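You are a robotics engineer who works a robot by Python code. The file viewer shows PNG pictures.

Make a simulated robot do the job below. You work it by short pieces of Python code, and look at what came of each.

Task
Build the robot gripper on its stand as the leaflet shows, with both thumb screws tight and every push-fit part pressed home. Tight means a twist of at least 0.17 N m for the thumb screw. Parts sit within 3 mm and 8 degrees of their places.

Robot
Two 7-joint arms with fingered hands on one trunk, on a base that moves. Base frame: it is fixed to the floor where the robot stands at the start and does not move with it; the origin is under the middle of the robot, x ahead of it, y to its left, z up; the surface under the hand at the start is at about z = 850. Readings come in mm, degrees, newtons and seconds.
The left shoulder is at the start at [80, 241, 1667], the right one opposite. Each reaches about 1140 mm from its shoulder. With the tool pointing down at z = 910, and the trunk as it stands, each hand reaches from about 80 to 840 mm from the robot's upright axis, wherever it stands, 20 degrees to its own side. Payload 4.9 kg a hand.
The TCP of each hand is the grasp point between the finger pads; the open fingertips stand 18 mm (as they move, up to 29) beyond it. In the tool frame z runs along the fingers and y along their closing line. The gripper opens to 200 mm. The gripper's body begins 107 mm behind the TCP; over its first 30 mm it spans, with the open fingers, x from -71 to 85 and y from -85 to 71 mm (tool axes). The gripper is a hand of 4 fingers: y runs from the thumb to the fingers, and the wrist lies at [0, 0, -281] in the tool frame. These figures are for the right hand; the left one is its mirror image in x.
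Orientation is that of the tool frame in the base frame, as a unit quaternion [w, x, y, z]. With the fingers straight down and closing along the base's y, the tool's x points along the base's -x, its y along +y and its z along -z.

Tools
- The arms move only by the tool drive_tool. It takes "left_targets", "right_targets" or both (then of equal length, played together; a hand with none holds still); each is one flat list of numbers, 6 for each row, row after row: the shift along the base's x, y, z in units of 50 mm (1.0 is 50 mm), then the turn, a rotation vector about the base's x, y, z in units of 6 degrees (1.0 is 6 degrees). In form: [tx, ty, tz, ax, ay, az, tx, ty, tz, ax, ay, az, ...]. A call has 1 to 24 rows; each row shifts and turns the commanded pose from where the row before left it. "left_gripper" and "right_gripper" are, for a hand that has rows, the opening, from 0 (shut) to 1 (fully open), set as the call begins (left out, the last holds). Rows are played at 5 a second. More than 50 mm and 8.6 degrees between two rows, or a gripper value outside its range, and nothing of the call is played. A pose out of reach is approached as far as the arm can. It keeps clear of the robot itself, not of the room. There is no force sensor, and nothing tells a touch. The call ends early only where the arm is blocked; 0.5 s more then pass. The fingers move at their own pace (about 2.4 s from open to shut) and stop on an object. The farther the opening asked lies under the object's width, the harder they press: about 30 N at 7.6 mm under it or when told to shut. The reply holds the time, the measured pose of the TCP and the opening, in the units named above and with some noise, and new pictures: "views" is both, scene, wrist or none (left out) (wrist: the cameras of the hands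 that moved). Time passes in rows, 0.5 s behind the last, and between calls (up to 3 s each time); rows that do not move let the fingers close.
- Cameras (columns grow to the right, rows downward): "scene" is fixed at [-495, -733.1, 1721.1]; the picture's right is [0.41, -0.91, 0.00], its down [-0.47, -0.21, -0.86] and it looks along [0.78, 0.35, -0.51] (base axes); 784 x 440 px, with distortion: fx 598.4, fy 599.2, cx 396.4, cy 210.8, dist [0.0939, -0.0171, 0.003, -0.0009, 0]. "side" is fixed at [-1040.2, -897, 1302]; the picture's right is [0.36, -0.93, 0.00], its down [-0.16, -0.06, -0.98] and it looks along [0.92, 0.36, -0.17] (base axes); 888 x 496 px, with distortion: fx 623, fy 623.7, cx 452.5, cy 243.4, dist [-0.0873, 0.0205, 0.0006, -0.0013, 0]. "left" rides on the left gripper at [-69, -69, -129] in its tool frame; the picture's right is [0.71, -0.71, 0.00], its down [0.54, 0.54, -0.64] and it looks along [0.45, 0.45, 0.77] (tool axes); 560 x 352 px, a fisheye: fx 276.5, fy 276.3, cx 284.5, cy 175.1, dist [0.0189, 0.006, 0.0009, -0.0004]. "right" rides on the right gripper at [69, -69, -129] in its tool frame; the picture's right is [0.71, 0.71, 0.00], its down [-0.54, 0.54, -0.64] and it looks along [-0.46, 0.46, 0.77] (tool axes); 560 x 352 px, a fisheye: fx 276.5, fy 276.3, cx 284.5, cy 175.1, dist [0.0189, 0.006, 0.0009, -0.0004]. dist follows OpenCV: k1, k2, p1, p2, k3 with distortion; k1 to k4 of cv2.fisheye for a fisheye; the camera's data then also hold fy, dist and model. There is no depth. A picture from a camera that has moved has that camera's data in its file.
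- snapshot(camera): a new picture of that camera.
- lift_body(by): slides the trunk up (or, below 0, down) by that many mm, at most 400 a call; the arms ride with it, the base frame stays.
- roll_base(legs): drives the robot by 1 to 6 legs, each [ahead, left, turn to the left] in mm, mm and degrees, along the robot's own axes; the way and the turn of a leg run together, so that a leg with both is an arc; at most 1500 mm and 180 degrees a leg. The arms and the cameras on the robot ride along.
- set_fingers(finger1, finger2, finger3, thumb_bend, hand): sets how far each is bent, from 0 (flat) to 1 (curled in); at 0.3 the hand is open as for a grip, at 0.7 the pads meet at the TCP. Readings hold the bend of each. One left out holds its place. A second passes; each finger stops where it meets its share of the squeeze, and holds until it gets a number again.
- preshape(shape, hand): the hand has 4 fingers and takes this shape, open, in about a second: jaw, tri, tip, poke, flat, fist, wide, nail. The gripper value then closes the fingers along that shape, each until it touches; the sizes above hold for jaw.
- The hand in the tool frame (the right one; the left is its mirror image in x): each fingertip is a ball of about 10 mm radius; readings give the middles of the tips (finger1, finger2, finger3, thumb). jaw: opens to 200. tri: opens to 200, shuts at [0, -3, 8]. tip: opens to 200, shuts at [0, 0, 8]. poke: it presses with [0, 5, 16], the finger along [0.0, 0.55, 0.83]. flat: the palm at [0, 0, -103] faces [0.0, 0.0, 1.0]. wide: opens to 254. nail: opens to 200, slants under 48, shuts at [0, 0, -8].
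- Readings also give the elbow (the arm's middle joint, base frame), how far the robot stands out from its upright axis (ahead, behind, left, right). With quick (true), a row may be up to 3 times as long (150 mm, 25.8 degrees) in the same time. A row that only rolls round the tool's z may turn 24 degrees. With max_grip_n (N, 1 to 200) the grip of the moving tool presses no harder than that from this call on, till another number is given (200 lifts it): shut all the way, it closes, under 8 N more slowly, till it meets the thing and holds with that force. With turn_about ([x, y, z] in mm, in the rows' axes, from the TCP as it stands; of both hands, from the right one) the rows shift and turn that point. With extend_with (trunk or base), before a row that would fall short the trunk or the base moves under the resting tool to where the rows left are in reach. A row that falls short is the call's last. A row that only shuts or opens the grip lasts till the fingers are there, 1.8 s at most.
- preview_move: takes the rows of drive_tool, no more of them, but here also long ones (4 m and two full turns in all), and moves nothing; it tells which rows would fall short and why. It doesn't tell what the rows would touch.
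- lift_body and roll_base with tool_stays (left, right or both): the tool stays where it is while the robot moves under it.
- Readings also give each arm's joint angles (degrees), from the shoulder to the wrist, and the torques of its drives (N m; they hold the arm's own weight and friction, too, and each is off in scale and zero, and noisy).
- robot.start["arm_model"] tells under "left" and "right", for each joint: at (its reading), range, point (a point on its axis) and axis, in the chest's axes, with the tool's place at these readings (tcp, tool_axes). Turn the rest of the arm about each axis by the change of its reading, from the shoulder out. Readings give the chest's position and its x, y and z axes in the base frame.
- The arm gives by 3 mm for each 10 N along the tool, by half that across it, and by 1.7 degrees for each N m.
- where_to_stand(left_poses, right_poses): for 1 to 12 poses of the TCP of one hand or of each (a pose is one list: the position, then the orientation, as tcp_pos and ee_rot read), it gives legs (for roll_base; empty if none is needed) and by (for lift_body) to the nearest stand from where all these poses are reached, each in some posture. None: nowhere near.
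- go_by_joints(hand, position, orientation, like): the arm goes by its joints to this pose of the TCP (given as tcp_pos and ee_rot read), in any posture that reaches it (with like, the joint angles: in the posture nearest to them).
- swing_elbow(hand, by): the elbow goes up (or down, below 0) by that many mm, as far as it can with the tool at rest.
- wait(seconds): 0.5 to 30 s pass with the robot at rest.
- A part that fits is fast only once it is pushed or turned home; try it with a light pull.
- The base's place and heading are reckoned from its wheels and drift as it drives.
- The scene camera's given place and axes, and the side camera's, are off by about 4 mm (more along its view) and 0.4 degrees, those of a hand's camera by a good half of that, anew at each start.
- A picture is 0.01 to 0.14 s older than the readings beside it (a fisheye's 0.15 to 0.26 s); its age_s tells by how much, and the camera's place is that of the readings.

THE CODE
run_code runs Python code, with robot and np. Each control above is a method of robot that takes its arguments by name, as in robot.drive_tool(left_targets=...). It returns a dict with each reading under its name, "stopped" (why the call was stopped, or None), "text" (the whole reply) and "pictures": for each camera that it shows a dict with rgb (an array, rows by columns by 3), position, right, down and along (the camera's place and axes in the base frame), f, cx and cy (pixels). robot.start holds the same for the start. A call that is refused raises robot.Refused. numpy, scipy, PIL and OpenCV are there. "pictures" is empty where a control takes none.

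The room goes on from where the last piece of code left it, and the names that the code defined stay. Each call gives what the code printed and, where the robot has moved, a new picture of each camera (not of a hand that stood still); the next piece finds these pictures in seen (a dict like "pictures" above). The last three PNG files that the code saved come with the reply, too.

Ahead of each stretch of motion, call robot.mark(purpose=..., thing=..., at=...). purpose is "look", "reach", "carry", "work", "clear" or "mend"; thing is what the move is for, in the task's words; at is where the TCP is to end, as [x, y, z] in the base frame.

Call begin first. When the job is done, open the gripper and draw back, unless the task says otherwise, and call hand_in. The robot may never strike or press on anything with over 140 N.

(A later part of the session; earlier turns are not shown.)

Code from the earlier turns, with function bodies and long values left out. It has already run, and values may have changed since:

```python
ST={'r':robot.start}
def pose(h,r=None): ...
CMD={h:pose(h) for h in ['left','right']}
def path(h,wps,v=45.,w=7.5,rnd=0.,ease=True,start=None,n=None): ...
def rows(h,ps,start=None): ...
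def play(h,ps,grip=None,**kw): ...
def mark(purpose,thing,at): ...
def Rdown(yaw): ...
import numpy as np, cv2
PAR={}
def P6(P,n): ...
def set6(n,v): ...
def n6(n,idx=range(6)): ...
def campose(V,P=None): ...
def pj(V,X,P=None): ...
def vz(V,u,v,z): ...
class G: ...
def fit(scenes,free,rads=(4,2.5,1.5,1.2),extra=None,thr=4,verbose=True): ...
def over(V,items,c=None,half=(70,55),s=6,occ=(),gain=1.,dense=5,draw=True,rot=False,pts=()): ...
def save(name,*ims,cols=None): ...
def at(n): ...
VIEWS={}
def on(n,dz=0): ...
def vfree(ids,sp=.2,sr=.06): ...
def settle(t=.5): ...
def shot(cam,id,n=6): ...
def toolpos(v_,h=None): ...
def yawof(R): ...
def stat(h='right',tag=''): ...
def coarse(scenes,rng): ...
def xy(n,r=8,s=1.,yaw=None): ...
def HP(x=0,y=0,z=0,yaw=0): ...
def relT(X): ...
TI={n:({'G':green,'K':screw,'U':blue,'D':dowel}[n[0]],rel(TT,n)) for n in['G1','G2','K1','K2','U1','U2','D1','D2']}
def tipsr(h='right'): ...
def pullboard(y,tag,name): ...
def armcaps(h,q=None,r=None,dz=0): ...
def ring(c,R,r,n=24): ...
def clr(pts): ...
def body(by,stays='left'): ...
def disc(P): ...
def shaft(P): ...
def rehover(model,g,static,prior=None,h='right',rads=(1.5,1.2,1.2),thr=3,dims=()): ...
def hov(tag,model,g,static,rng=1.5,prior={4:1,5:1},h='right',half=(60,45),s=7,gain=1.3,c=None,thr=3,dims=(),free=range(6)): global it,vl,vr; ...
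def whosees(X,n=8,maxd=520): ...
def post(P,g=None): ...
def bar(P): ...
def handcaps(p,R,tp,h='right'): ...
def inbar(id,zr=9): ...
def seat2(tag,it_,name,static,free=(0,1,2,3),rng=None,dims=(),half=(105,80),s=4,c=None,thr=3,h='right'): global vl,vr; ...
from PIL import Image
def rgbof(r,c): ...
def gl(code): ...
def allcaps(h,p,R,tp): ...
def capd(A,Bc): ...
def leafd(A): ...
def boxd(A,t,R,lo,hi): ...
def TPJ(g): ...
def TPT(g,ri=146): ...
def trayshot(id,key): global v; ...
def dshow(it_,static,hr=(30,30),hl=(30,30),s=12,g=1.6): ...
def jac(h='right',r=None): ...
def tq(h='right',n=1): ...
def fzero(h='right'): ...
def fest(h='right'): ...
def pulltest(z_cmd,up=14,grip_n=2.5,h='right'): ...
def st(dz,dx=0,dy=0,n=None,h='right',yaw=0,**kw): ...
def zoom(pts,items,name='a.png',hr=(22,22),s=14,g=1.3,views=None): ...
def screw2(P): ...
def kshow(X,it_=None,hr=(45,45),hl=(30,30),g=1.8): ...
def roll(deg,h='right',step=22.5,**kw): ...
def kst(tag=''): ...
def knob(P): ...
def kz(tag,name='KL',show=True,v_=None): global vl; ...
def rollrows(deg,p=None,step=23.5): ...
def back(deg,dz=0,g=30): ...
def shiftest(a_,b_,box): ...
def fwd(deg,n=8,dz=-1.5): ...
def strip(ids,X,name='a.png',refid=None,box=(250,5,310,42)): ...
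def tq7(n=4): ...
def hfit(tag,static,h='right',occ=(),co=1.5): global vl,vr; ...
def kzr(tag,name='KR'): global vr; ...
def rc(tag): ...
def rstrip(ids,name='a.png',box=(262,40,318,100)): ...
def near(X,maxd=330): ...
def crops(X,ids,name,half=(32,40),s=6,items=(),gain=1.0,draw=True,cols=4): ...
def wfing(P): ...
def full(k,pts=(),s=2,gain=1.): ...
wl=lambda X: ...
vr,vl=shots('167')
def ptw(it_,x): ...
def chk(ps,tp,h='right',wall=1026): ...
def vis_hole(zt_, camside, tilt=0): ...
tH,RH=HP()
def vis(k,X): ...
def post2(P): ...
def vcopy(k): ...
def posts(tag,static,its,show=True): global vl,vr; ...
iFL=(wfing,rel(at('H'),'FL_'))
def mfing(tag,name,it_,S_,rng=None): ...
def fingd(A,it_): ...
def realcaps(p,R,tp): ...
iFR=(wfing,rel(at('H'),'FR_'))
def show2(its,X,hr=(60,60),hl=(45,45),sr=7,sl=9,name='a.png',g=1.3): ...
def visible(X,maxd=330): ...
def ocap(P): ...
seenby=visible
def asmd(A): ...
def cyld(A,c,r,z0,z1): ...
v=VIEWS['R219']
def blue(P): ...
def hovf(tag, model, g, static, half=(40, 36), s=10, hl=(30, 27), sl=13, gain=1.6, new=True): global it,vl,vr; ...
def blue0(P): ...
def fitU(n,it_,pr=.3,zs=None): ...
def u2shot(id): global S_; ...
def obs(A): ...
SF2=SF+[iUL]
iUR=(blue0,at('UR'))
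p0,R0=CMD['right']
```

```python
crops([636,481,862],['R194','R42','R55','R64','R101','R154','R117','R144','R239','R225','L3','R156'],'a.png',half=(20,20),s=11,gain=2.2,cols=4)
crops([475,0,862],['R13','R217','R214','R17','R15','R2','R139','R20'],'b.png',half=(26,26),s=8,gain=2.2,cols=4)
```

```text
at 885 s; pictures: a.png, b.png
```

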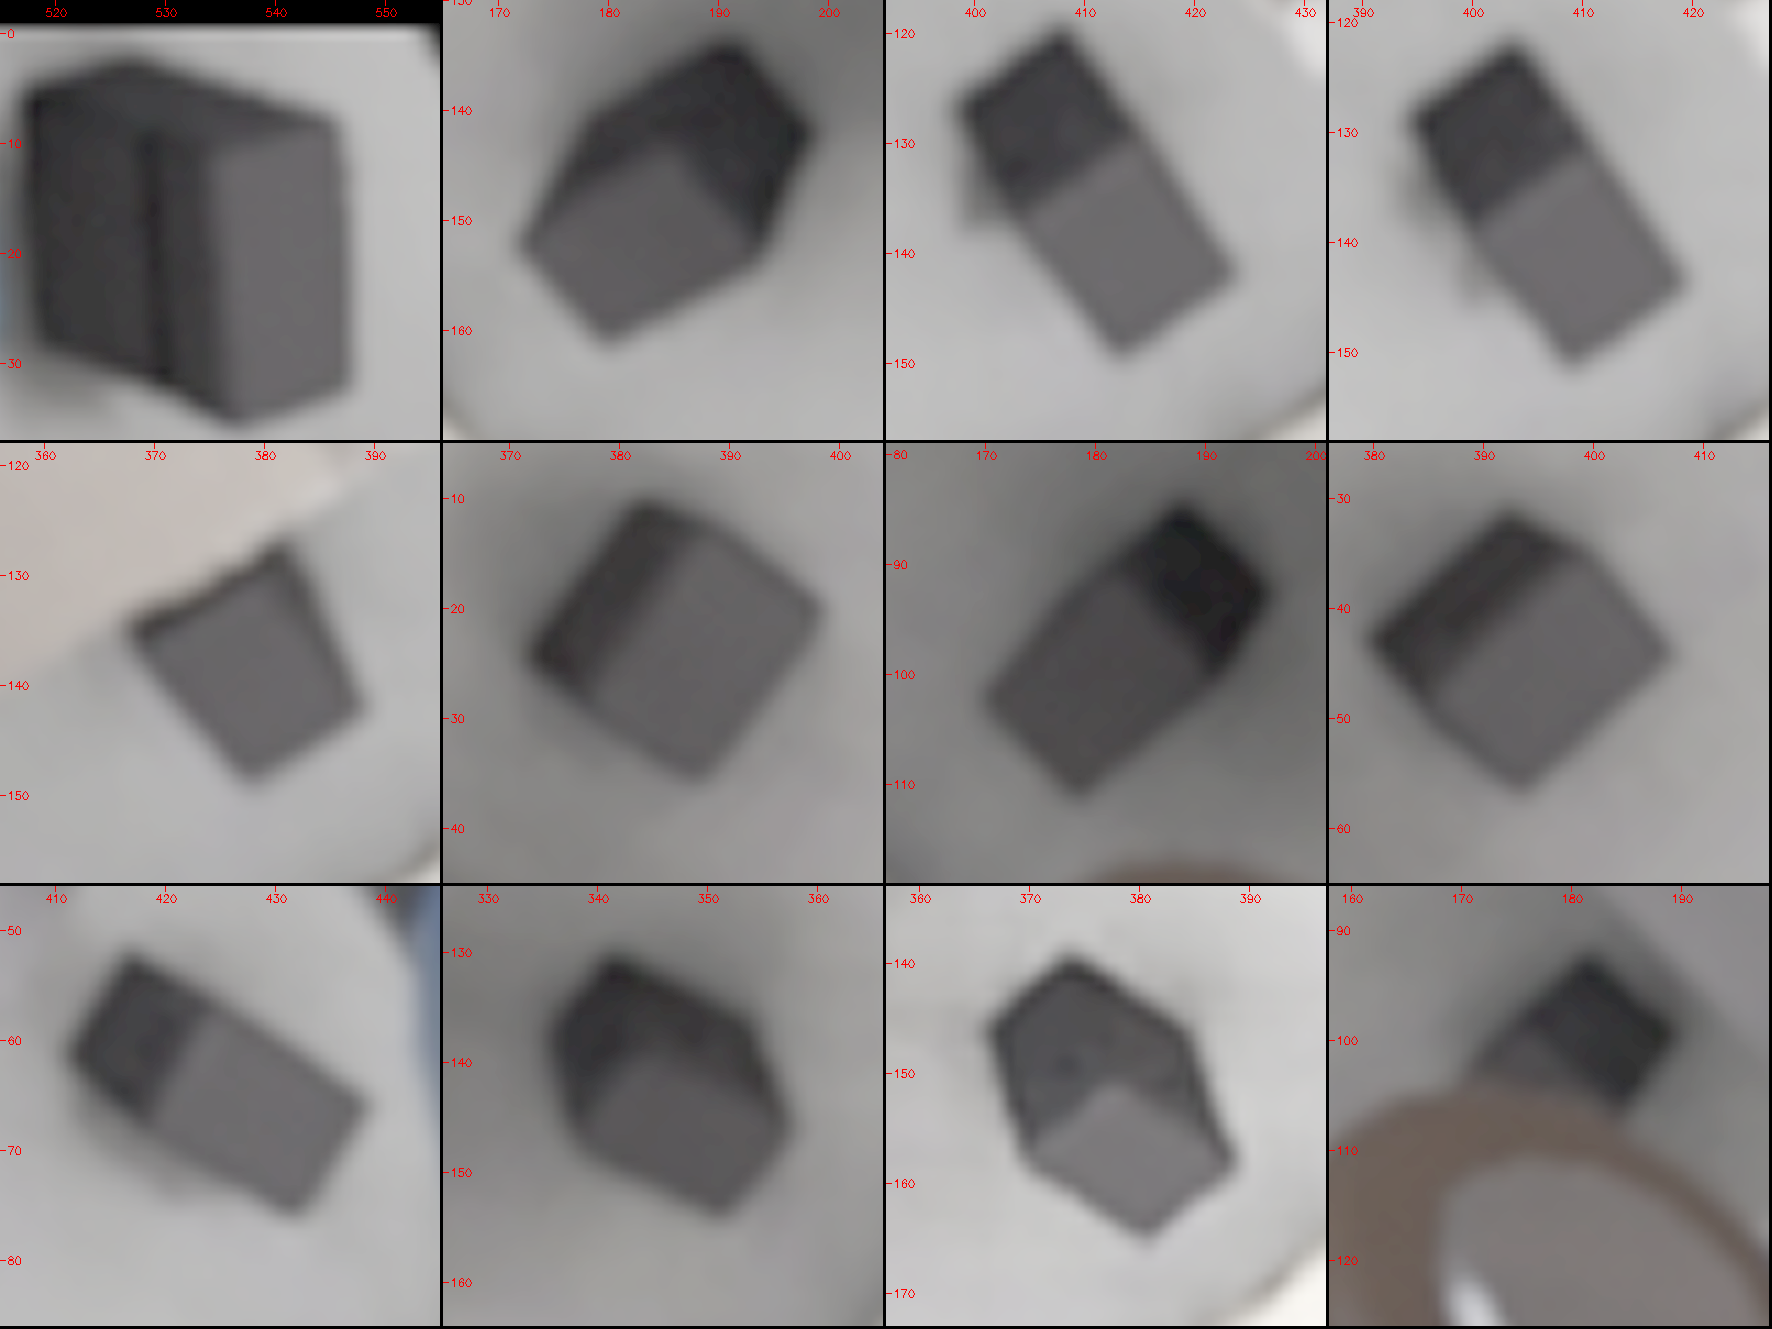

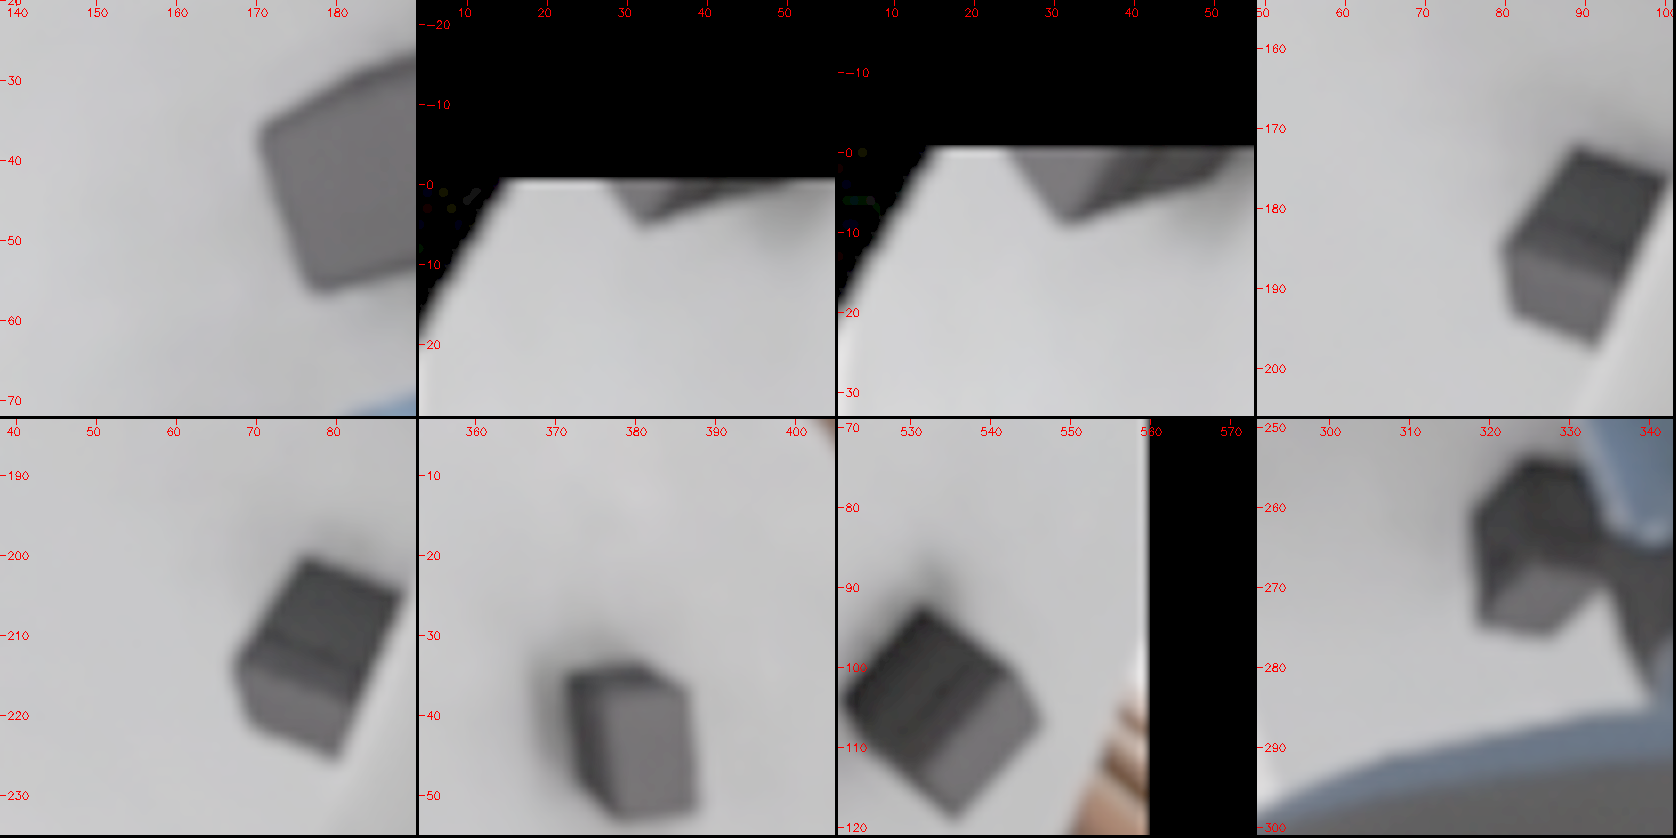

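```python
V=VIEWS
for k,pts in [('R55',[(414,129.5),(423.5,141.5),(413.5,149.5),(403.5,136.5)]),('R42',[(185,142.5),(194,153.5),(180,161.5),(171.5,152)]),('R144',[(399.5,35.5),(407,44),(393.5,56.8),(386,49)])]:
    for z in(869,872,875):
        X=np.array([vz(V[k],u,v_,z) for u,v_ in pts]);print(k,z,X.mean(0),np.linalg.norm(X-np.roll(X,1,0),axis=1),np.degrees(np.arctan2(*(X[1]-X[0])[1::-1])))
for k,pts in [('R17',[(80,184),(95,189),(92,197.5),(81.5,193.5)]),('R2',[(376,36),(386.5,36.5),(388,52),(378,53)]),('R139',[(543,101),(546.5,107),(535.5,119),(531,114)])]:
    for z in(872,):
        X=np.array([vz(V[k],u,v_,z) for u,v_ in pts]);print(k,z,X.mean(0),np.linalg.norm(X-np.roll(X,1,0),axis=1),np.degrees(np.arctan2(*(X[1]-X[0])[1::-1])))
```

```text
R55 869 [634.27 481.46 869.  ] [11.36 18.   12.08 19.5 ] 2.170687658298826
R55 872 [631.7  481.64 872.  ] [11.19 17.73 11.89 19.2 ] 2.1706876582986587
R55 875 [629.13 481.82 875.  ] [11.01 17.45 11.71 18.91] 2.1706876582986725
R42 869 [635.   479.46 869.  ] [18.56 13.5  18.19 12.47] 88.44804845735015
R42 872 [632.76 478.3  872.  ] [18.28 13.29 17.92 12.28] 88.44804845734978
R42 875 [630.52 477.15 875.  ] [18.   13.08 17.64 12.09] 88.44804845734988
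R144 869 [635.13 482.63 869.  ] [18.09 11.27 17.95 10.89] -89.00912667028699
R144 872 [634.84 483.99 872.  ] [17.87 11.14 17.73 10.76] -89.00912667028743
R144 875 [634.55 485.35 875.  ] [17.65 11.   17.51 10.62] -89.00912667028668
R17 872 [482.61  19.93 872.  ] [12.92 16.68 14.6  11.99] 61.11745016662438
R2 872 [484.47  12.21 872.  ] [19.85 12.15 18.18 11.87] 138.29741558454214
R139 872 [490.34  14.22 872.  ] [18.6  10.94 17.48 11.25] 151.0445098231399
at 885 s; pictures: none, as the robot has not moved
```

```python
def padm(P):  # origin: middle of the underside; long side along x
    g=G();g.block(-P['pda'],P['pda'],-P['pdb'],P['pdb'],0,P['pdh'],4,3,True,.18);return g
PAR.update(pda=9.3,pdb=6.,pdh=17.5)
set6('P2',[635.3,481.2,0,1,0,0]);set6('P1',[486,14,0,149,0,0]);iP2=(padm,on('P2'));iP1=(padm,on('P1'))
ids=['R42','R55','R64','R154','R117','R144','R239','R225','R238','R230']
for k in ids+['R194']:
    set6('P2',[635.3,481.2,0,1,0,0])
    coarse([(V[k],[iP2])],xy('P2',3,.5));fit([(V[k],[iP2])],n6('P2',[0,1,3]),rads=(2,1.5,1.2),verbose=False);print(k,P6(PAR,'P2'))
set6('P2',[635.3,481.2,0,1,0,0])
# per-view xy offsets, common size
its={}
for k in ids+['R194']:
    set6('P2'+k,[635.3,481.2,0,1,0,0]);its[k]=(padm,on('P2'+k));coarse([(V[k],[its[k]])],xy('P2'+k,3,.5))
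fit([(V[k],[its[k]]) for k in its],sum([n6('P2'+k,[0,1,3]) for k in its],[])+['pda','pdb','pdh'],rads=(2.5,1.5,1.2),verbose=False)
print({k:round(PAR[k],2) for k in['pda','pdb','pdh']});print(np.array([P6(PAR,'P2'+k)[[0,1,3]] for k in its]))
save('a.png',*[over(V[k],[its[k]],c=pj(V[k],np.array([[636,481,860.]]))[0],half=(20,20),s=11,gain=2.2) for k in its],cols=4)
```

```text
R42 [635.73 480.15   0.    -1.93   0.     0.  ]
R55 [634.98 482.16   0.    -0.54   0.     0.  ]
R64 [635.13 482.17   0.    -0.36   0.     0.  ]
R154 [637.75 481.81   0.    -2.44   0.     0.  ]
R117 [635.15 480.62   0.     0.23   0.     0.  ]
R144 [634.82 483.78   0.    -0.68   0.     0.  ]
R239 [635.68 483.42   0.     0.26   0.     0.  ]
R225 [636.06 481.74   0.     0.81   0.     0.  ]
R238 [635.39 483.29   0.     0.3    0.     0.  ]
R230 [635.45 482.95   0.    -0.29   0.     0.  ]
R194 [638.13 480.91   0.    -1.41   0.     0.  ]
{'pda': 9.46, 'pdb': 6.61, 'pdh': 18.75}
[[634.7  479.52   2.84]
 [634.3  481.59  -0.61]
 [634.43 481.59  -0.67]
 [637.92 481.09  -0.96]
 [634.35 480.96   1.05]
 [634.96 483.36   0.67]
 [635.46 482.79  -0.82]
 [635.17 482.44  -1.08]
 [635.29 482.64  -0.49]
 [634.98 483.12  -1.51]
 [637.24 479.04  -2.65]]
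at 885 s; pictures: a.png
```

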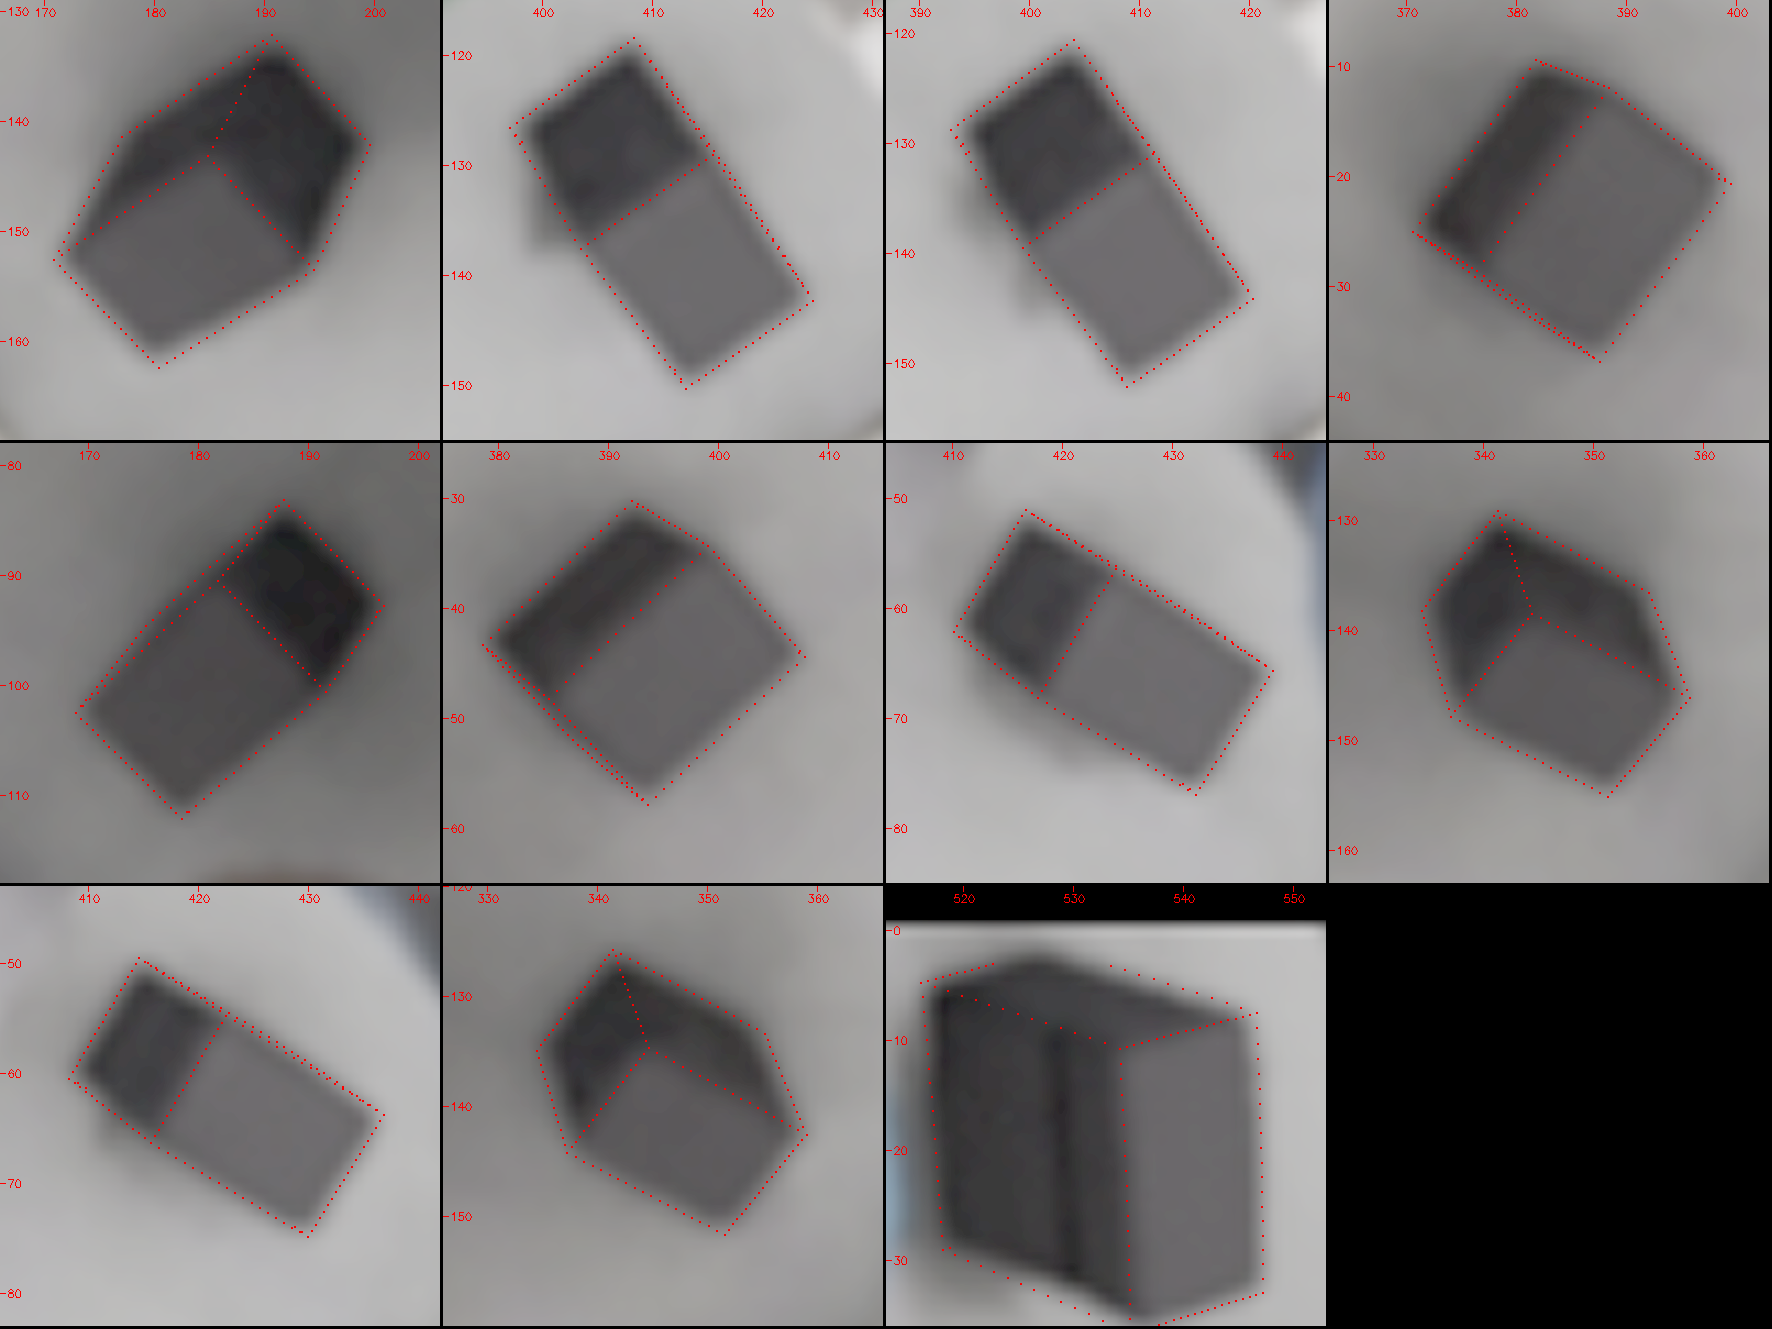

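```python
set6('P2',[635.3,482.3,0,-.5,0,0])
ids1=['R13','R17','R15','R16','R2','R139','R141','R20','R1','R48']
its1={}
for k in ids1:
    set6('P1'+k,[486,14,0,149,0,0]);its1[k]=(padm,on('P1'+k))
    try:
        coarse([(V[k],[its1[k]])],xy('P1'+k,6,.7));fit([(V[k],[its1[k]])],n6('P1'+k,[0,1,3]),rads=(2.5,1.5,1.2),verbose=False)
    except Exception as e: print(k,e)
    c=campose(V[k])[0]-[486,14,860];print(k,P6(PAR,'P1'+k)[[0,1,3]],'az rel %.0f el %.0f d %.0f'%((np.degrees(np.arctan2(c[1],c[0]))-149+180)%360-180,np.degrees(np.arctan2(c[2],np.hypot(c[0],c[1]))),np.linalg.norm(c)))
def hi(k,X,half=20,s=10,lo=15,hi_=90):
    v_=V[k];c=pj(v_,np.array([X],float))[0];im=v_['rgb'].astype(np.float32).mean(2)
    M=np.array([[1/s,0,c[0]-half],[0,1/s,c[1]-half]],np.float32)
    o=cv2.warpAffine(im,M,(2*half*s,2*half*s),flags=cv2.INTER_CUBIC|cv2.WARP_INVERSE_MAP)
    q=o[half*s-6*s:half*s+6*s,half*s-6*s:half*s+6*s];a,b=q.min()-2,np.percentile(q,90)+6
    o=np.clip((o-a)/(b-a),0,1)*255;o=np.dstack([o]*3).astype(np.uint8).copy();cv2.putText(o,k,(5,20),0,.7,(255,0,0),2);return o
Image.fromarray(np.vstack([np.hstack([hi(k,[486,14,861],18,10) for k in ids1[i:i+5]]) for i in(0,5)])).save('a.png')
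L=[k for d,k in seenby([636,481,862],400)];az={}
for k in L:
    c=campose(V[k])[0]-[635,482,860];az[k]=(round(float(np.degrees(np.arctan2(c[1],c[0])))),round(float(np.degrees(np.arctan2(c[2],np.hypot(c[0],c[1]))))),round(float(np.linalg.norm(c))))
print(sorted(az.items(),key=lambda x:x[1][0]))
```

```text
R13 [488.83  16.29 147.96] az rel -71 el 69 d 168
R17 [486.78  13.7  148.36] az rel -29 el 35 d 291
R15 [485.58  13.2  150.16] az rel -28 el 29 d 300
R16 [485.65  14.17 149.64] az rel -28 el 31 d 305
R2 [485.34   9.57 146.25] az rel 135 el 68 d 335
R139 [491.54  17.04 160.97] az rel -165 el 37 d 326
R141 [492.68  15.58 157.63] az rel -165 el 40 d 342
R20 [488.08  14.69 152.57] az rel -59 el 31 d 322
R1 [483.69  17.31 151.82] az rel 134 el 56 d 371
R48 [487.43  12.66 150.62] az rel -66 el 42 d 385
[('R181', (-175, 59, 385)), ('R6', (-174, 58, 376)), ('R9', (-173, 52, 328)), ('R126', (-172, 54, 303)), ('R123', (-172, 55, 310)), ('R125', (-172, 55, 310)), ('R45', (-172, 53, 319)), ('R156', (-171, 58, 299)), ('R124', (-171, 54, 301)), ('R206', (-171, 56, 322)), ('R207', (-171, 56, 324)), ('R209', (-171, 56, 329)), ('R208', (-170, 54, 314)), ('R210', (-170, 54, 315)), ('R211', (-170, 55, 320)), ('R212', (-170, 58, 347)), ('R117', (-169, 60, 276)), ('R116', (-169, 60, 279)), ('R119', (-168, 61, 281)), ('R121', (-168, 61, 285)), ('R115', (-168, 61, 289)), ('R118', (-168, 61, 288)), ('R120', (-168, 61, 288)), ('R127', (-167, 58, 337)), ('R145', (-166, 60, 288)), ('R42', (-152, 51, 265)), ('R41', (-152, 51, 268)), ('R40', (-152, 51, 269)), ('R39', (-152, 52, 271)), ('R38', (-152, 52, 273)), ('R37', (-152, 53, 276)), ('R36', (-152, 52, 278)), ('R157', (-148, 70, 321)), ('R167', (-145, 51, 382)), ('R194', (-117, 42, 240)), ('R154', (97, 70, 273)), ('R144', (102, 66, 279)), ('R143',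 (102, 67, 291)), ('R103', (111, 31, 296)), ('L10', (126, 13, 385)), ('L6', (126, 13, 384)), ('L7', (126, 13, 384)), ('L8', (126, 13, 384)), ('L9', (126, 13, 384)), ('L4', (126, 13, 385)), ('L4b', (126, 13, 385)), ('L11', (126, 13, 386)), ('R225', (140, 55, 298)), ('R224', (140, 56, 303)), ('R228', (140, 56, 303)), ('R221', (140, 57, 305)), ('R227', (140, 56, 304)), ('R226', (140, 58, 323)), ('R230', (141, 56, 298)), ('R229', (141, 56, 302)), ('R231', (141, 57, 301)), ('R223', (141, 56, 305)), ('R222', (141, 56, 306)), ('R220', (141, 58, 322)), ('L3', (151, 44, 302)), ('R68', (156, 49, 282)), ('R43', (156, 52, 295)), ('R44', (156, 52, 296)), ('R101', (164, 51, 268)), ('R98', (164, 53, 269)), ('R99', (164, 53, 269)), ('R100', (164, 52, 272)), ('R97', (164, 54, 275)), ('R81', (165, 52, 281)), ('R109', (165, 48, 284)), ('R135', (165, 53, 285)), ('R108', (165, 49, 286)), ('R107', (165, 50, 291)), ('R110', (165, 52, 306)), ('R131', (165, 56, 313)), ('R84', (166, 50, 268)), ('R83', (166, 51, 273)), ('R82', (166, 51, 277)), ('R137', (166, 52, 279)), ('R136', (166, 52, 281)), ('R21', (166, 52, 282)), ('R106', (166, 50, 292)), ('R134', (166, 54, 296)), ('R85', (166, 55, 298)), ('R133', (166, 55, 305)), ('R132', (166, 56, 311)), ('R138', (166, 59, 335)), ('R24', (167, 50, 271)), ('R23', (167, 50, 273)), ('R25', (167, 52, 279)), ('R22', (167, 52, 282)), ('R102', (167, 57, 292)), ('R26', (168, 54, 297)), ('R237', (174, 60, 296)), ('R236', (174, 60, 297)), ('R235', (174, 61, 310)), ('R59', (175, 52, 278)), ('R52', (175, 50, 279)), ('R51', (175, 50, 279)), ('R239', (175, 59, 289)), ('R238', (175, 59, 293)), ('R240', (175, 59, 293)), ('R55', (176, 51, 266)), ('R54', (176, 51, 267)), ('R53', (176, 52, 274)), ('R57', (176, 52, 275)), ('R64', (177, 51, 268)), ('R67', (177, 51, 272)), ('R62',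 (177, 52, 273)), ('R61', (177, 52, 276)), ('R58', (177, 52, 277)), ('R60', (177, 52, 277)), ('R66', (177, 52, 278)), ('R63', (178, 52, 272)), ('R56', (178, 51, 277)), ('R65', (178, 54, 289))]
at 885 s; pictures: a.png
```

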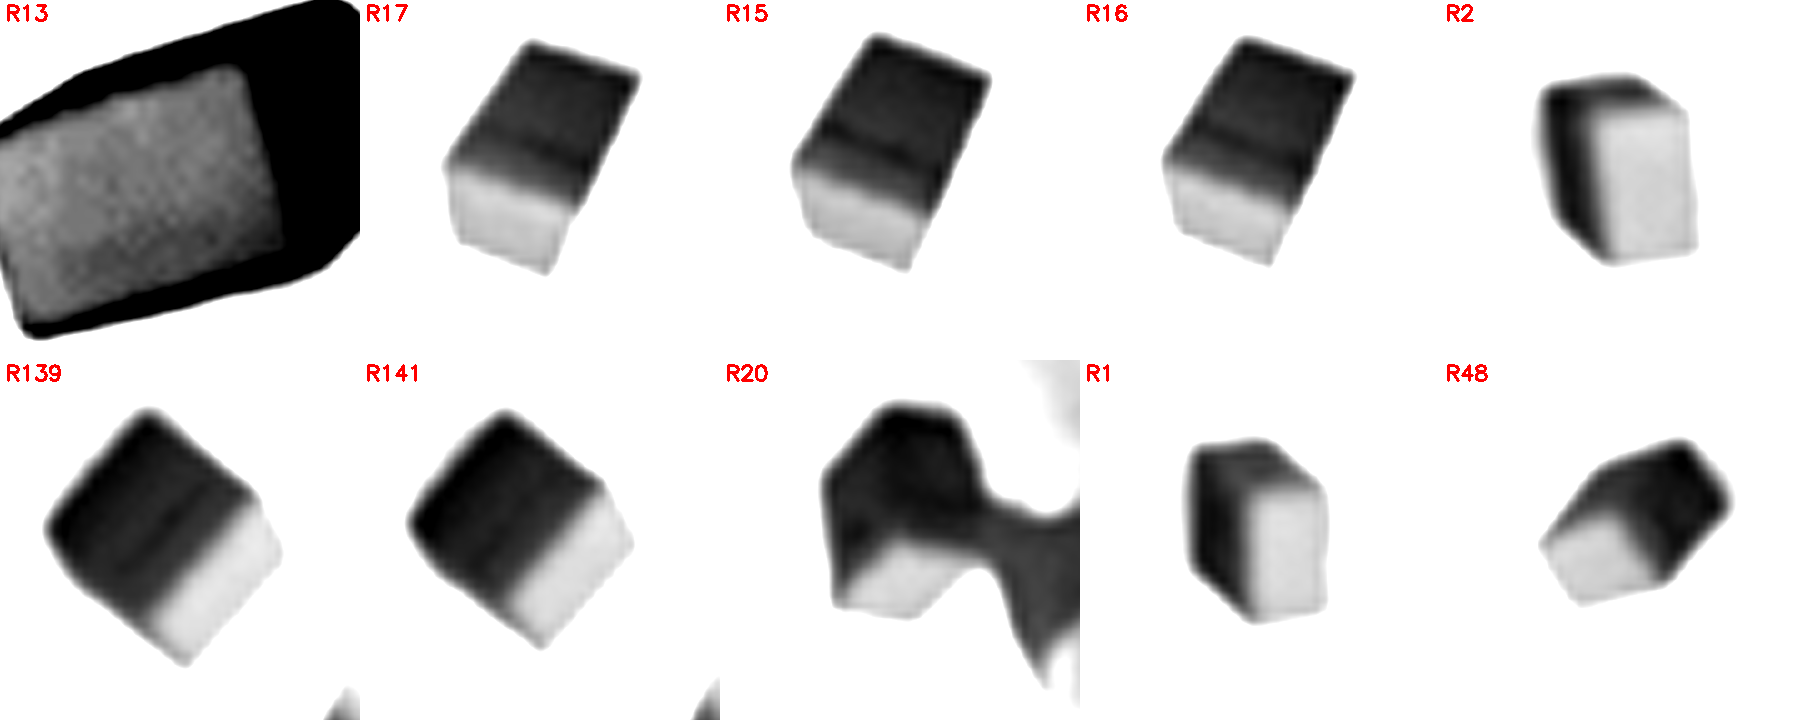

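```python
for k in ids1:
    set6('P1'+k,[487,14,0,58,0,0])
    coarse([(V[k],[its1[k]])],xy('P1'+k,6,.7));fit([(V[k],[its1[k]])],n6('P1'+k,[0,1,3]),rads=(2.5,1.5,1.2),verbose=False)
    print(k,P6(PAR,'P1'+k)[[0,1,3]])
save('a.png',*[over(V[k],[its1[k]],c=pj(V[k],np.array([[487,14,860.]]))[0],half=(22,22) if k!='R13' else (33,33),s=9 if k!='R13' else 6,gain=2.2) for k in ids1[:8]],cols=4)
stat();print(ST['r']['right_joint angles'] if 'right_joint angles' in ST['r'] else list(ST['r']))
```

```text
R13 [485.43  14.72  60.13]
R17 [485.77  17.61  56.57]
R15 [484.64  16.81  56.93]
R16 [484.65  17.95  56.59]
R2 [484.79  13.56  58.27]
R139 [487.24  14.75  61.47]
R141 [488.39  13.92  62.81]
R20 [486.86  18.3   60.93]
R1 [484.84  13.58  59.17]
R48 [486.27  16.37  61.15]
 t 884.8 cmd [519.16 402.42 986.88] err [ 0.59  1.06 -2.88] rot [-0.1 -0.2  0.6] gap 8.9 tq [ 0.81  8.78  6.01  8.3  -0.37 -0.05 -0.26]
[31.1, 16.0, -94.8, 101.5, 16.0, -99.7, 90.5]
at 885 s; pictures: a.png
```

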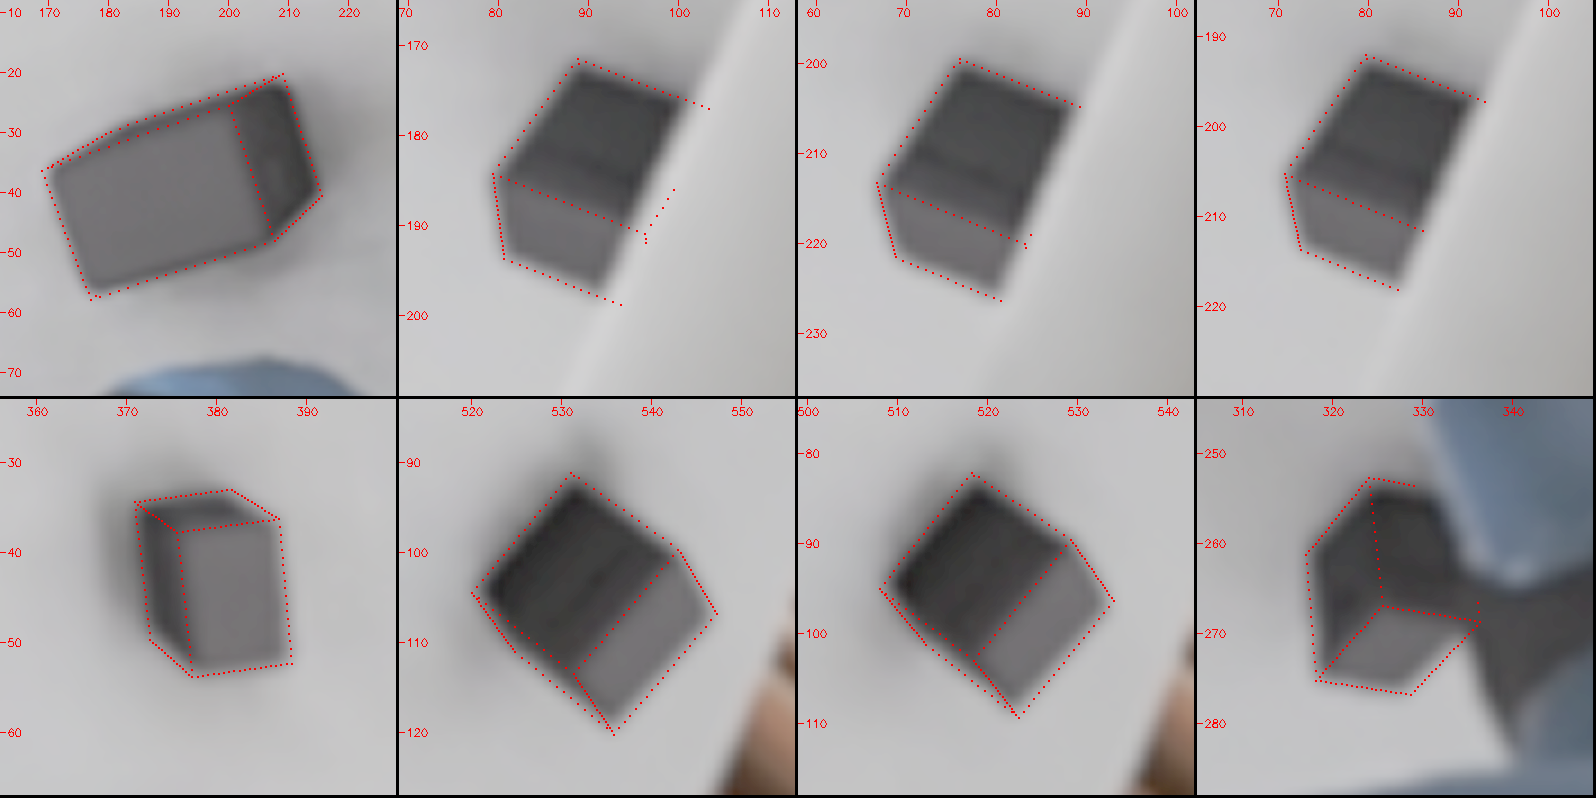

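```python
set6('P1',[485.4,15.2,0,60,0,0])
p0,R0=CMD['right'];RP=Rdown(60)
tg=np.array([485.4,15.2,851.2+20])-np.array([-.5,-1,-2.5])
rel_=[(p0+[0,-.5,0.5],R0),(p0+[0,-.5,2],R0),(p0+[0,-.5,9],R0),(p0+[0,-.5,24],R0)]
wps=[([p0[0],p0[1],1075],R0),([505,250,1060],Rdown(0)),([487,40,975],RP),(tg+[0,0,70],RP),(tg+[0,0,32],RP)]
ps=path('right',wps,v=42,rnd=.55,start=rel_[-1]);tp=TPT(30)
def obs(A):
    return dict(kL=cyld(A,(0,79),11.5,85,97.5),kR=cyld(A,(0,-79),11.5,85,97.5),cL=cyld(A,(-13.4,36.7),7,77,101),cR=cyld(A,(13.2,-37.2),7,77,101),uL=cyld(A,(13.54,49.9),6.5,73,96.5),uR=cyld(A,(-13.54,-49.9),6.5,73,96.5),fL=fingd(A,iFL),fR=fingd(A,iFR),cov=boxd(A,tH,RH,[-28,-90,-25],[28,90,73.4]),std=boxd(A,tH,RH,[-62,-112,-33],[62,112,-21]))
chk(ps,tp);print([round(float(min(obs(allcaps('right',p_+[0,2,-2],R_,tp)).values())),1) for p_,R_ in ps],len(ps))
r=robot.preview_move(right_targets=rows('right',rel_+ps));print(r['text'][:900])
print(TI.keys(),P6(PAR,'T'))
```

```text
clear leaflet 166 wall 398 other hand 113
[21.2, 36.4, 57.4, 38.9, 35.9, 48.0, 72.5, 84.8, 105.2, 130.1, 161.0, 196.3, 234.5, 252.9, 271.4, 270.7, 268.5] 17
every row is in reach
right fingertips at the last pose, as now bent (base frame): [[338.0, -176.0, 904.0], [397.0, -293.0, 895.0], [428.0, -420.0, 905.0], [369.0, -303.0, 895.0]]
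dict_keys(['G1', 'G2', 'K1', 'K2', 'U1', 'U2', 'D1', 'D2']) [711.63  11.83   0.     1.03   0.     0.  ]
at 885 s; pictures: scene, side
```

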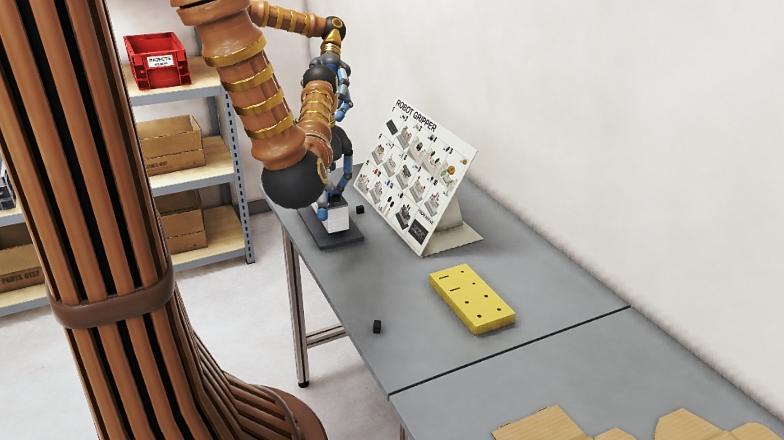

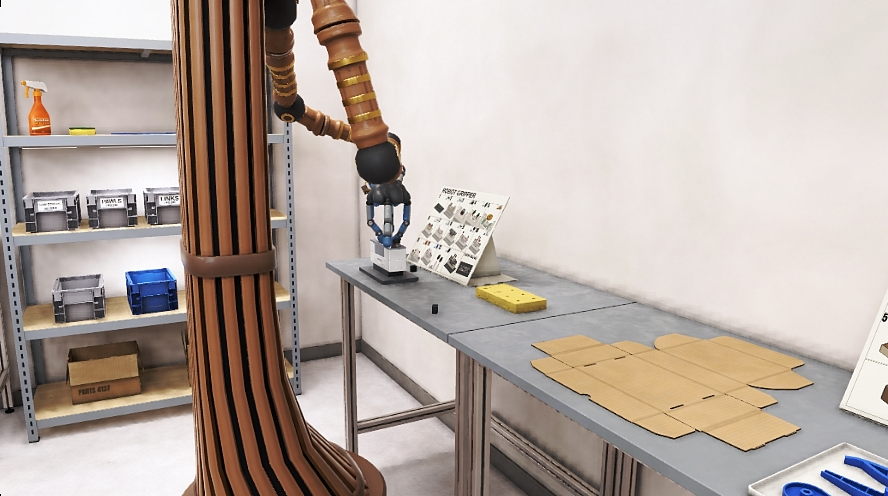

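```python
mark('clear','blue peg',[p0[0],p0[1],1070])
play('right',rel_,21/200,max_grip_n=200)
mark('reach','black pad',tg)
play('right',ps,30/200);settle();tipsr()
def padshot(id,name,it_,free=[0,1,3],rng=5,draw=True,static=()):
    global v
    v=shot('right',id)
    if static: fit([(v,list(static),[it_])],vfree([id],1.5,.3),rads=(3.5,2,1.3),verbose=False)
    if rng: coarse([(v,[it_])],xy(name,rng,.7))
    fit([(v,[it_])],n6(name,free),rads=(2.5,1.5,1.2),thr=3,verbose=False)
    p,R=toolpos(v);t,Rp=it_[1](PAR,v);print(P6(PAR,name),'in tool',(t-p)@R,'tool-cmd',p-CMD['right'][0],'yaw',yawof(R))
    c=pj(v,t[None]+[0,0,10])[0]
    save('a.png',over(v,[it_],c=c,half=(55,50),s=8,gain=1.6),over(v,[it_],c=c,half=(55,50),s=8,draw=False,gain=1.6),cols=2)
padshot('R241','P1',iP1)
```

```text
[[146.0, 0.8, -12.8], [0.2, 24.9, 8.1], [-143.4, 0.2, -11.7], [-0.3, -24.4, 9.1]] [0.0, 0.64, 0.0, 0.64] 28.7
[484.96  15.05   0.    57.51   0.     0.  ] in tool [-1.83 -1.74 53.39] tool-cmd [-1.72  1.29 -1.12] yaw 60.342158405232766
at 891 s; pictures: scene, right, side, a.png
```

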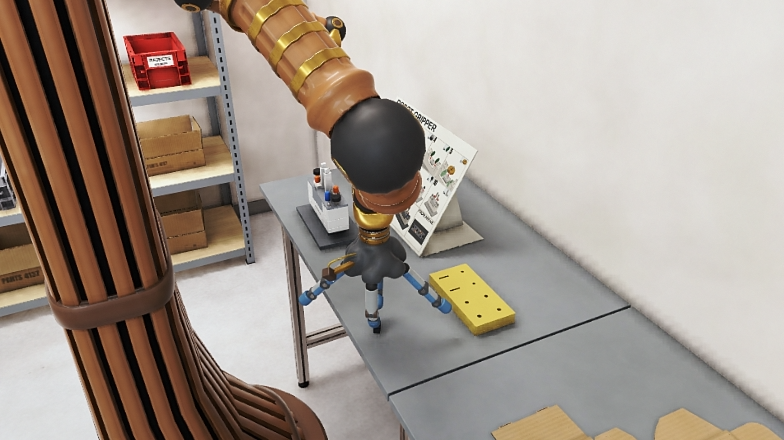

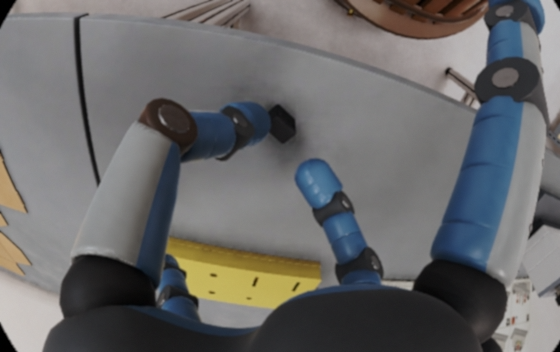

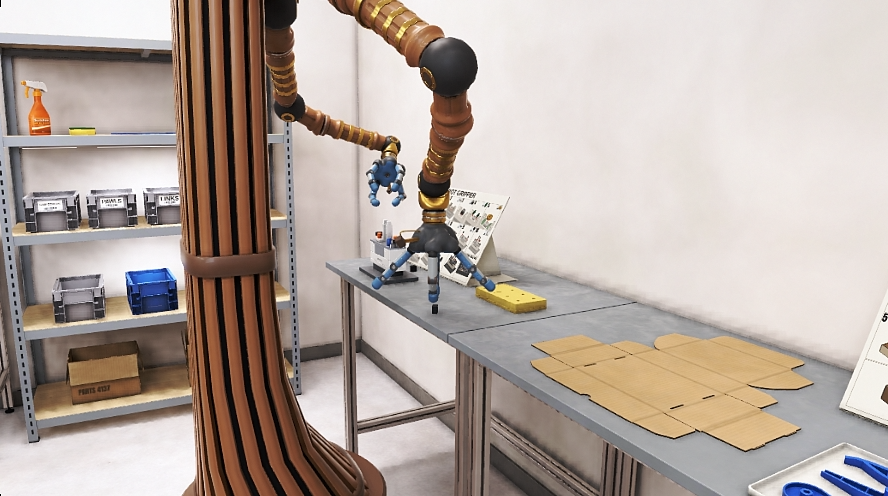

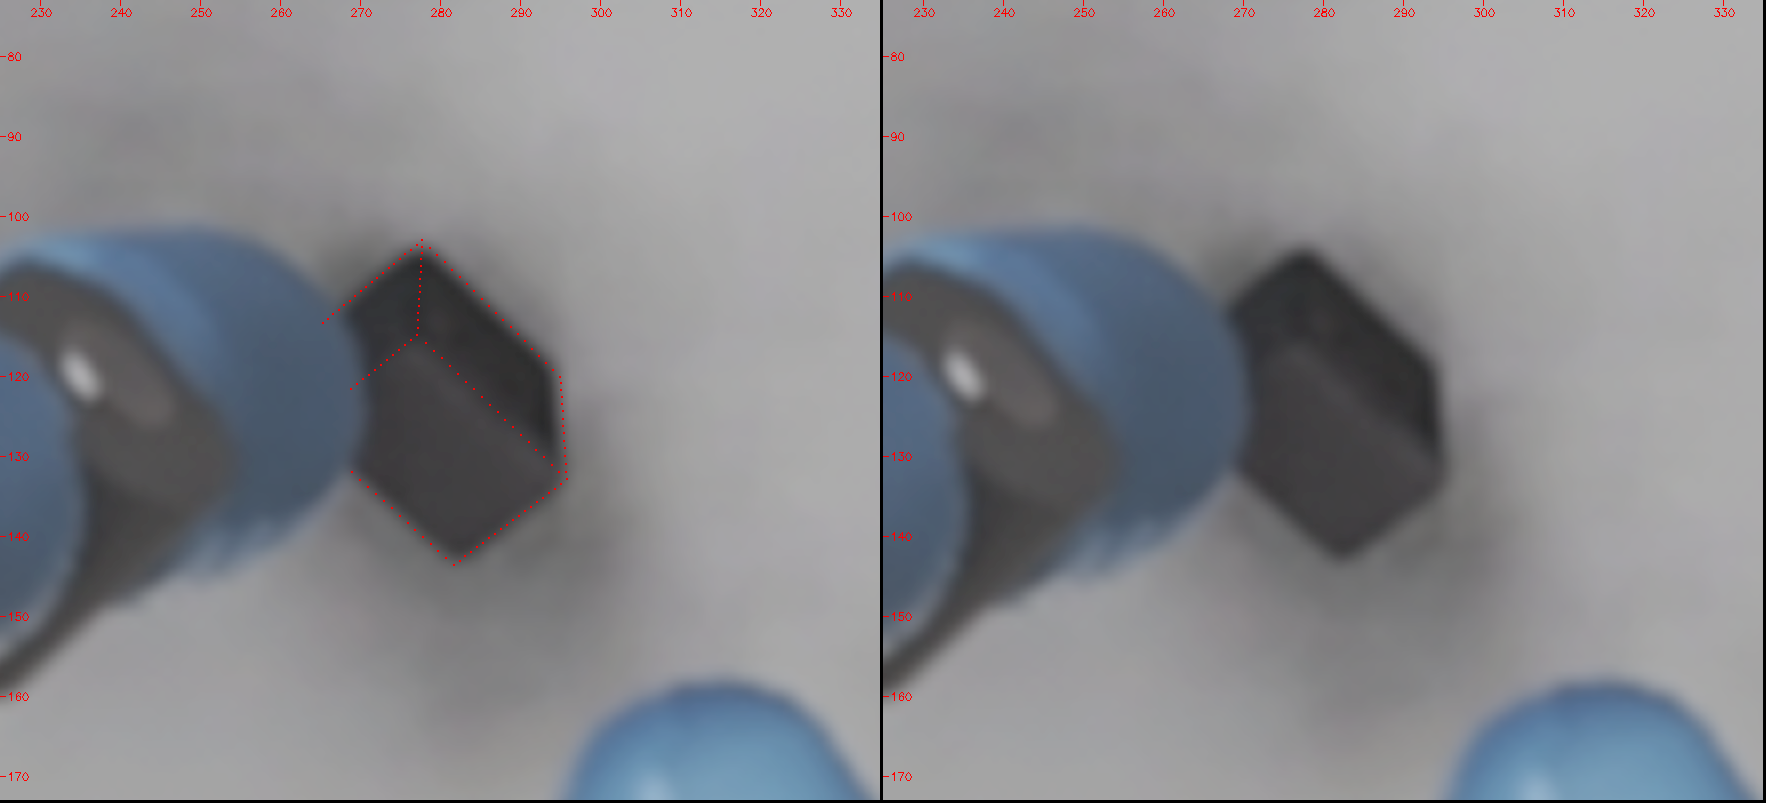

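```python
p0,R0=CMD['right'];R1=Rdown(57.8)
play('right',[(p0+d,R1) for d in np.array([[.5,-1.6,-7],[.5,-1.6,-18],[.5,-1.6,-27],[.5,-1.6,-31.3]])]);settle()
padshot('R242','P1',iP1);tipsr();stat()
```

```text
[485.1   14.43   0.    58.28   0.     0.  ] in tool [ 0.85 -0.67 21.12] tool-cmd [-0.23 -0.06 -2.09] yaw 58.279514786019355
[[146.0, 0.8, -12.8], [0.2, 24.9, 8.1], [-143.4, 0.2, -11.7], [-0.3, -24.4, 9.1]] [0.0, 0.64, 0.0, 0.64] 28.7
 t 893.0 cmd [486.4  14.6 874.4] err [-1.37  0.25 -1.6 ] rot [ 0.  -0.1  0.3] gap 28.7 tq [ 1.5  20.28  7.01  3.81 -0.37 -0.07 -0.2 ]
at 893 s; pictures: scene, right, side, a.png
```

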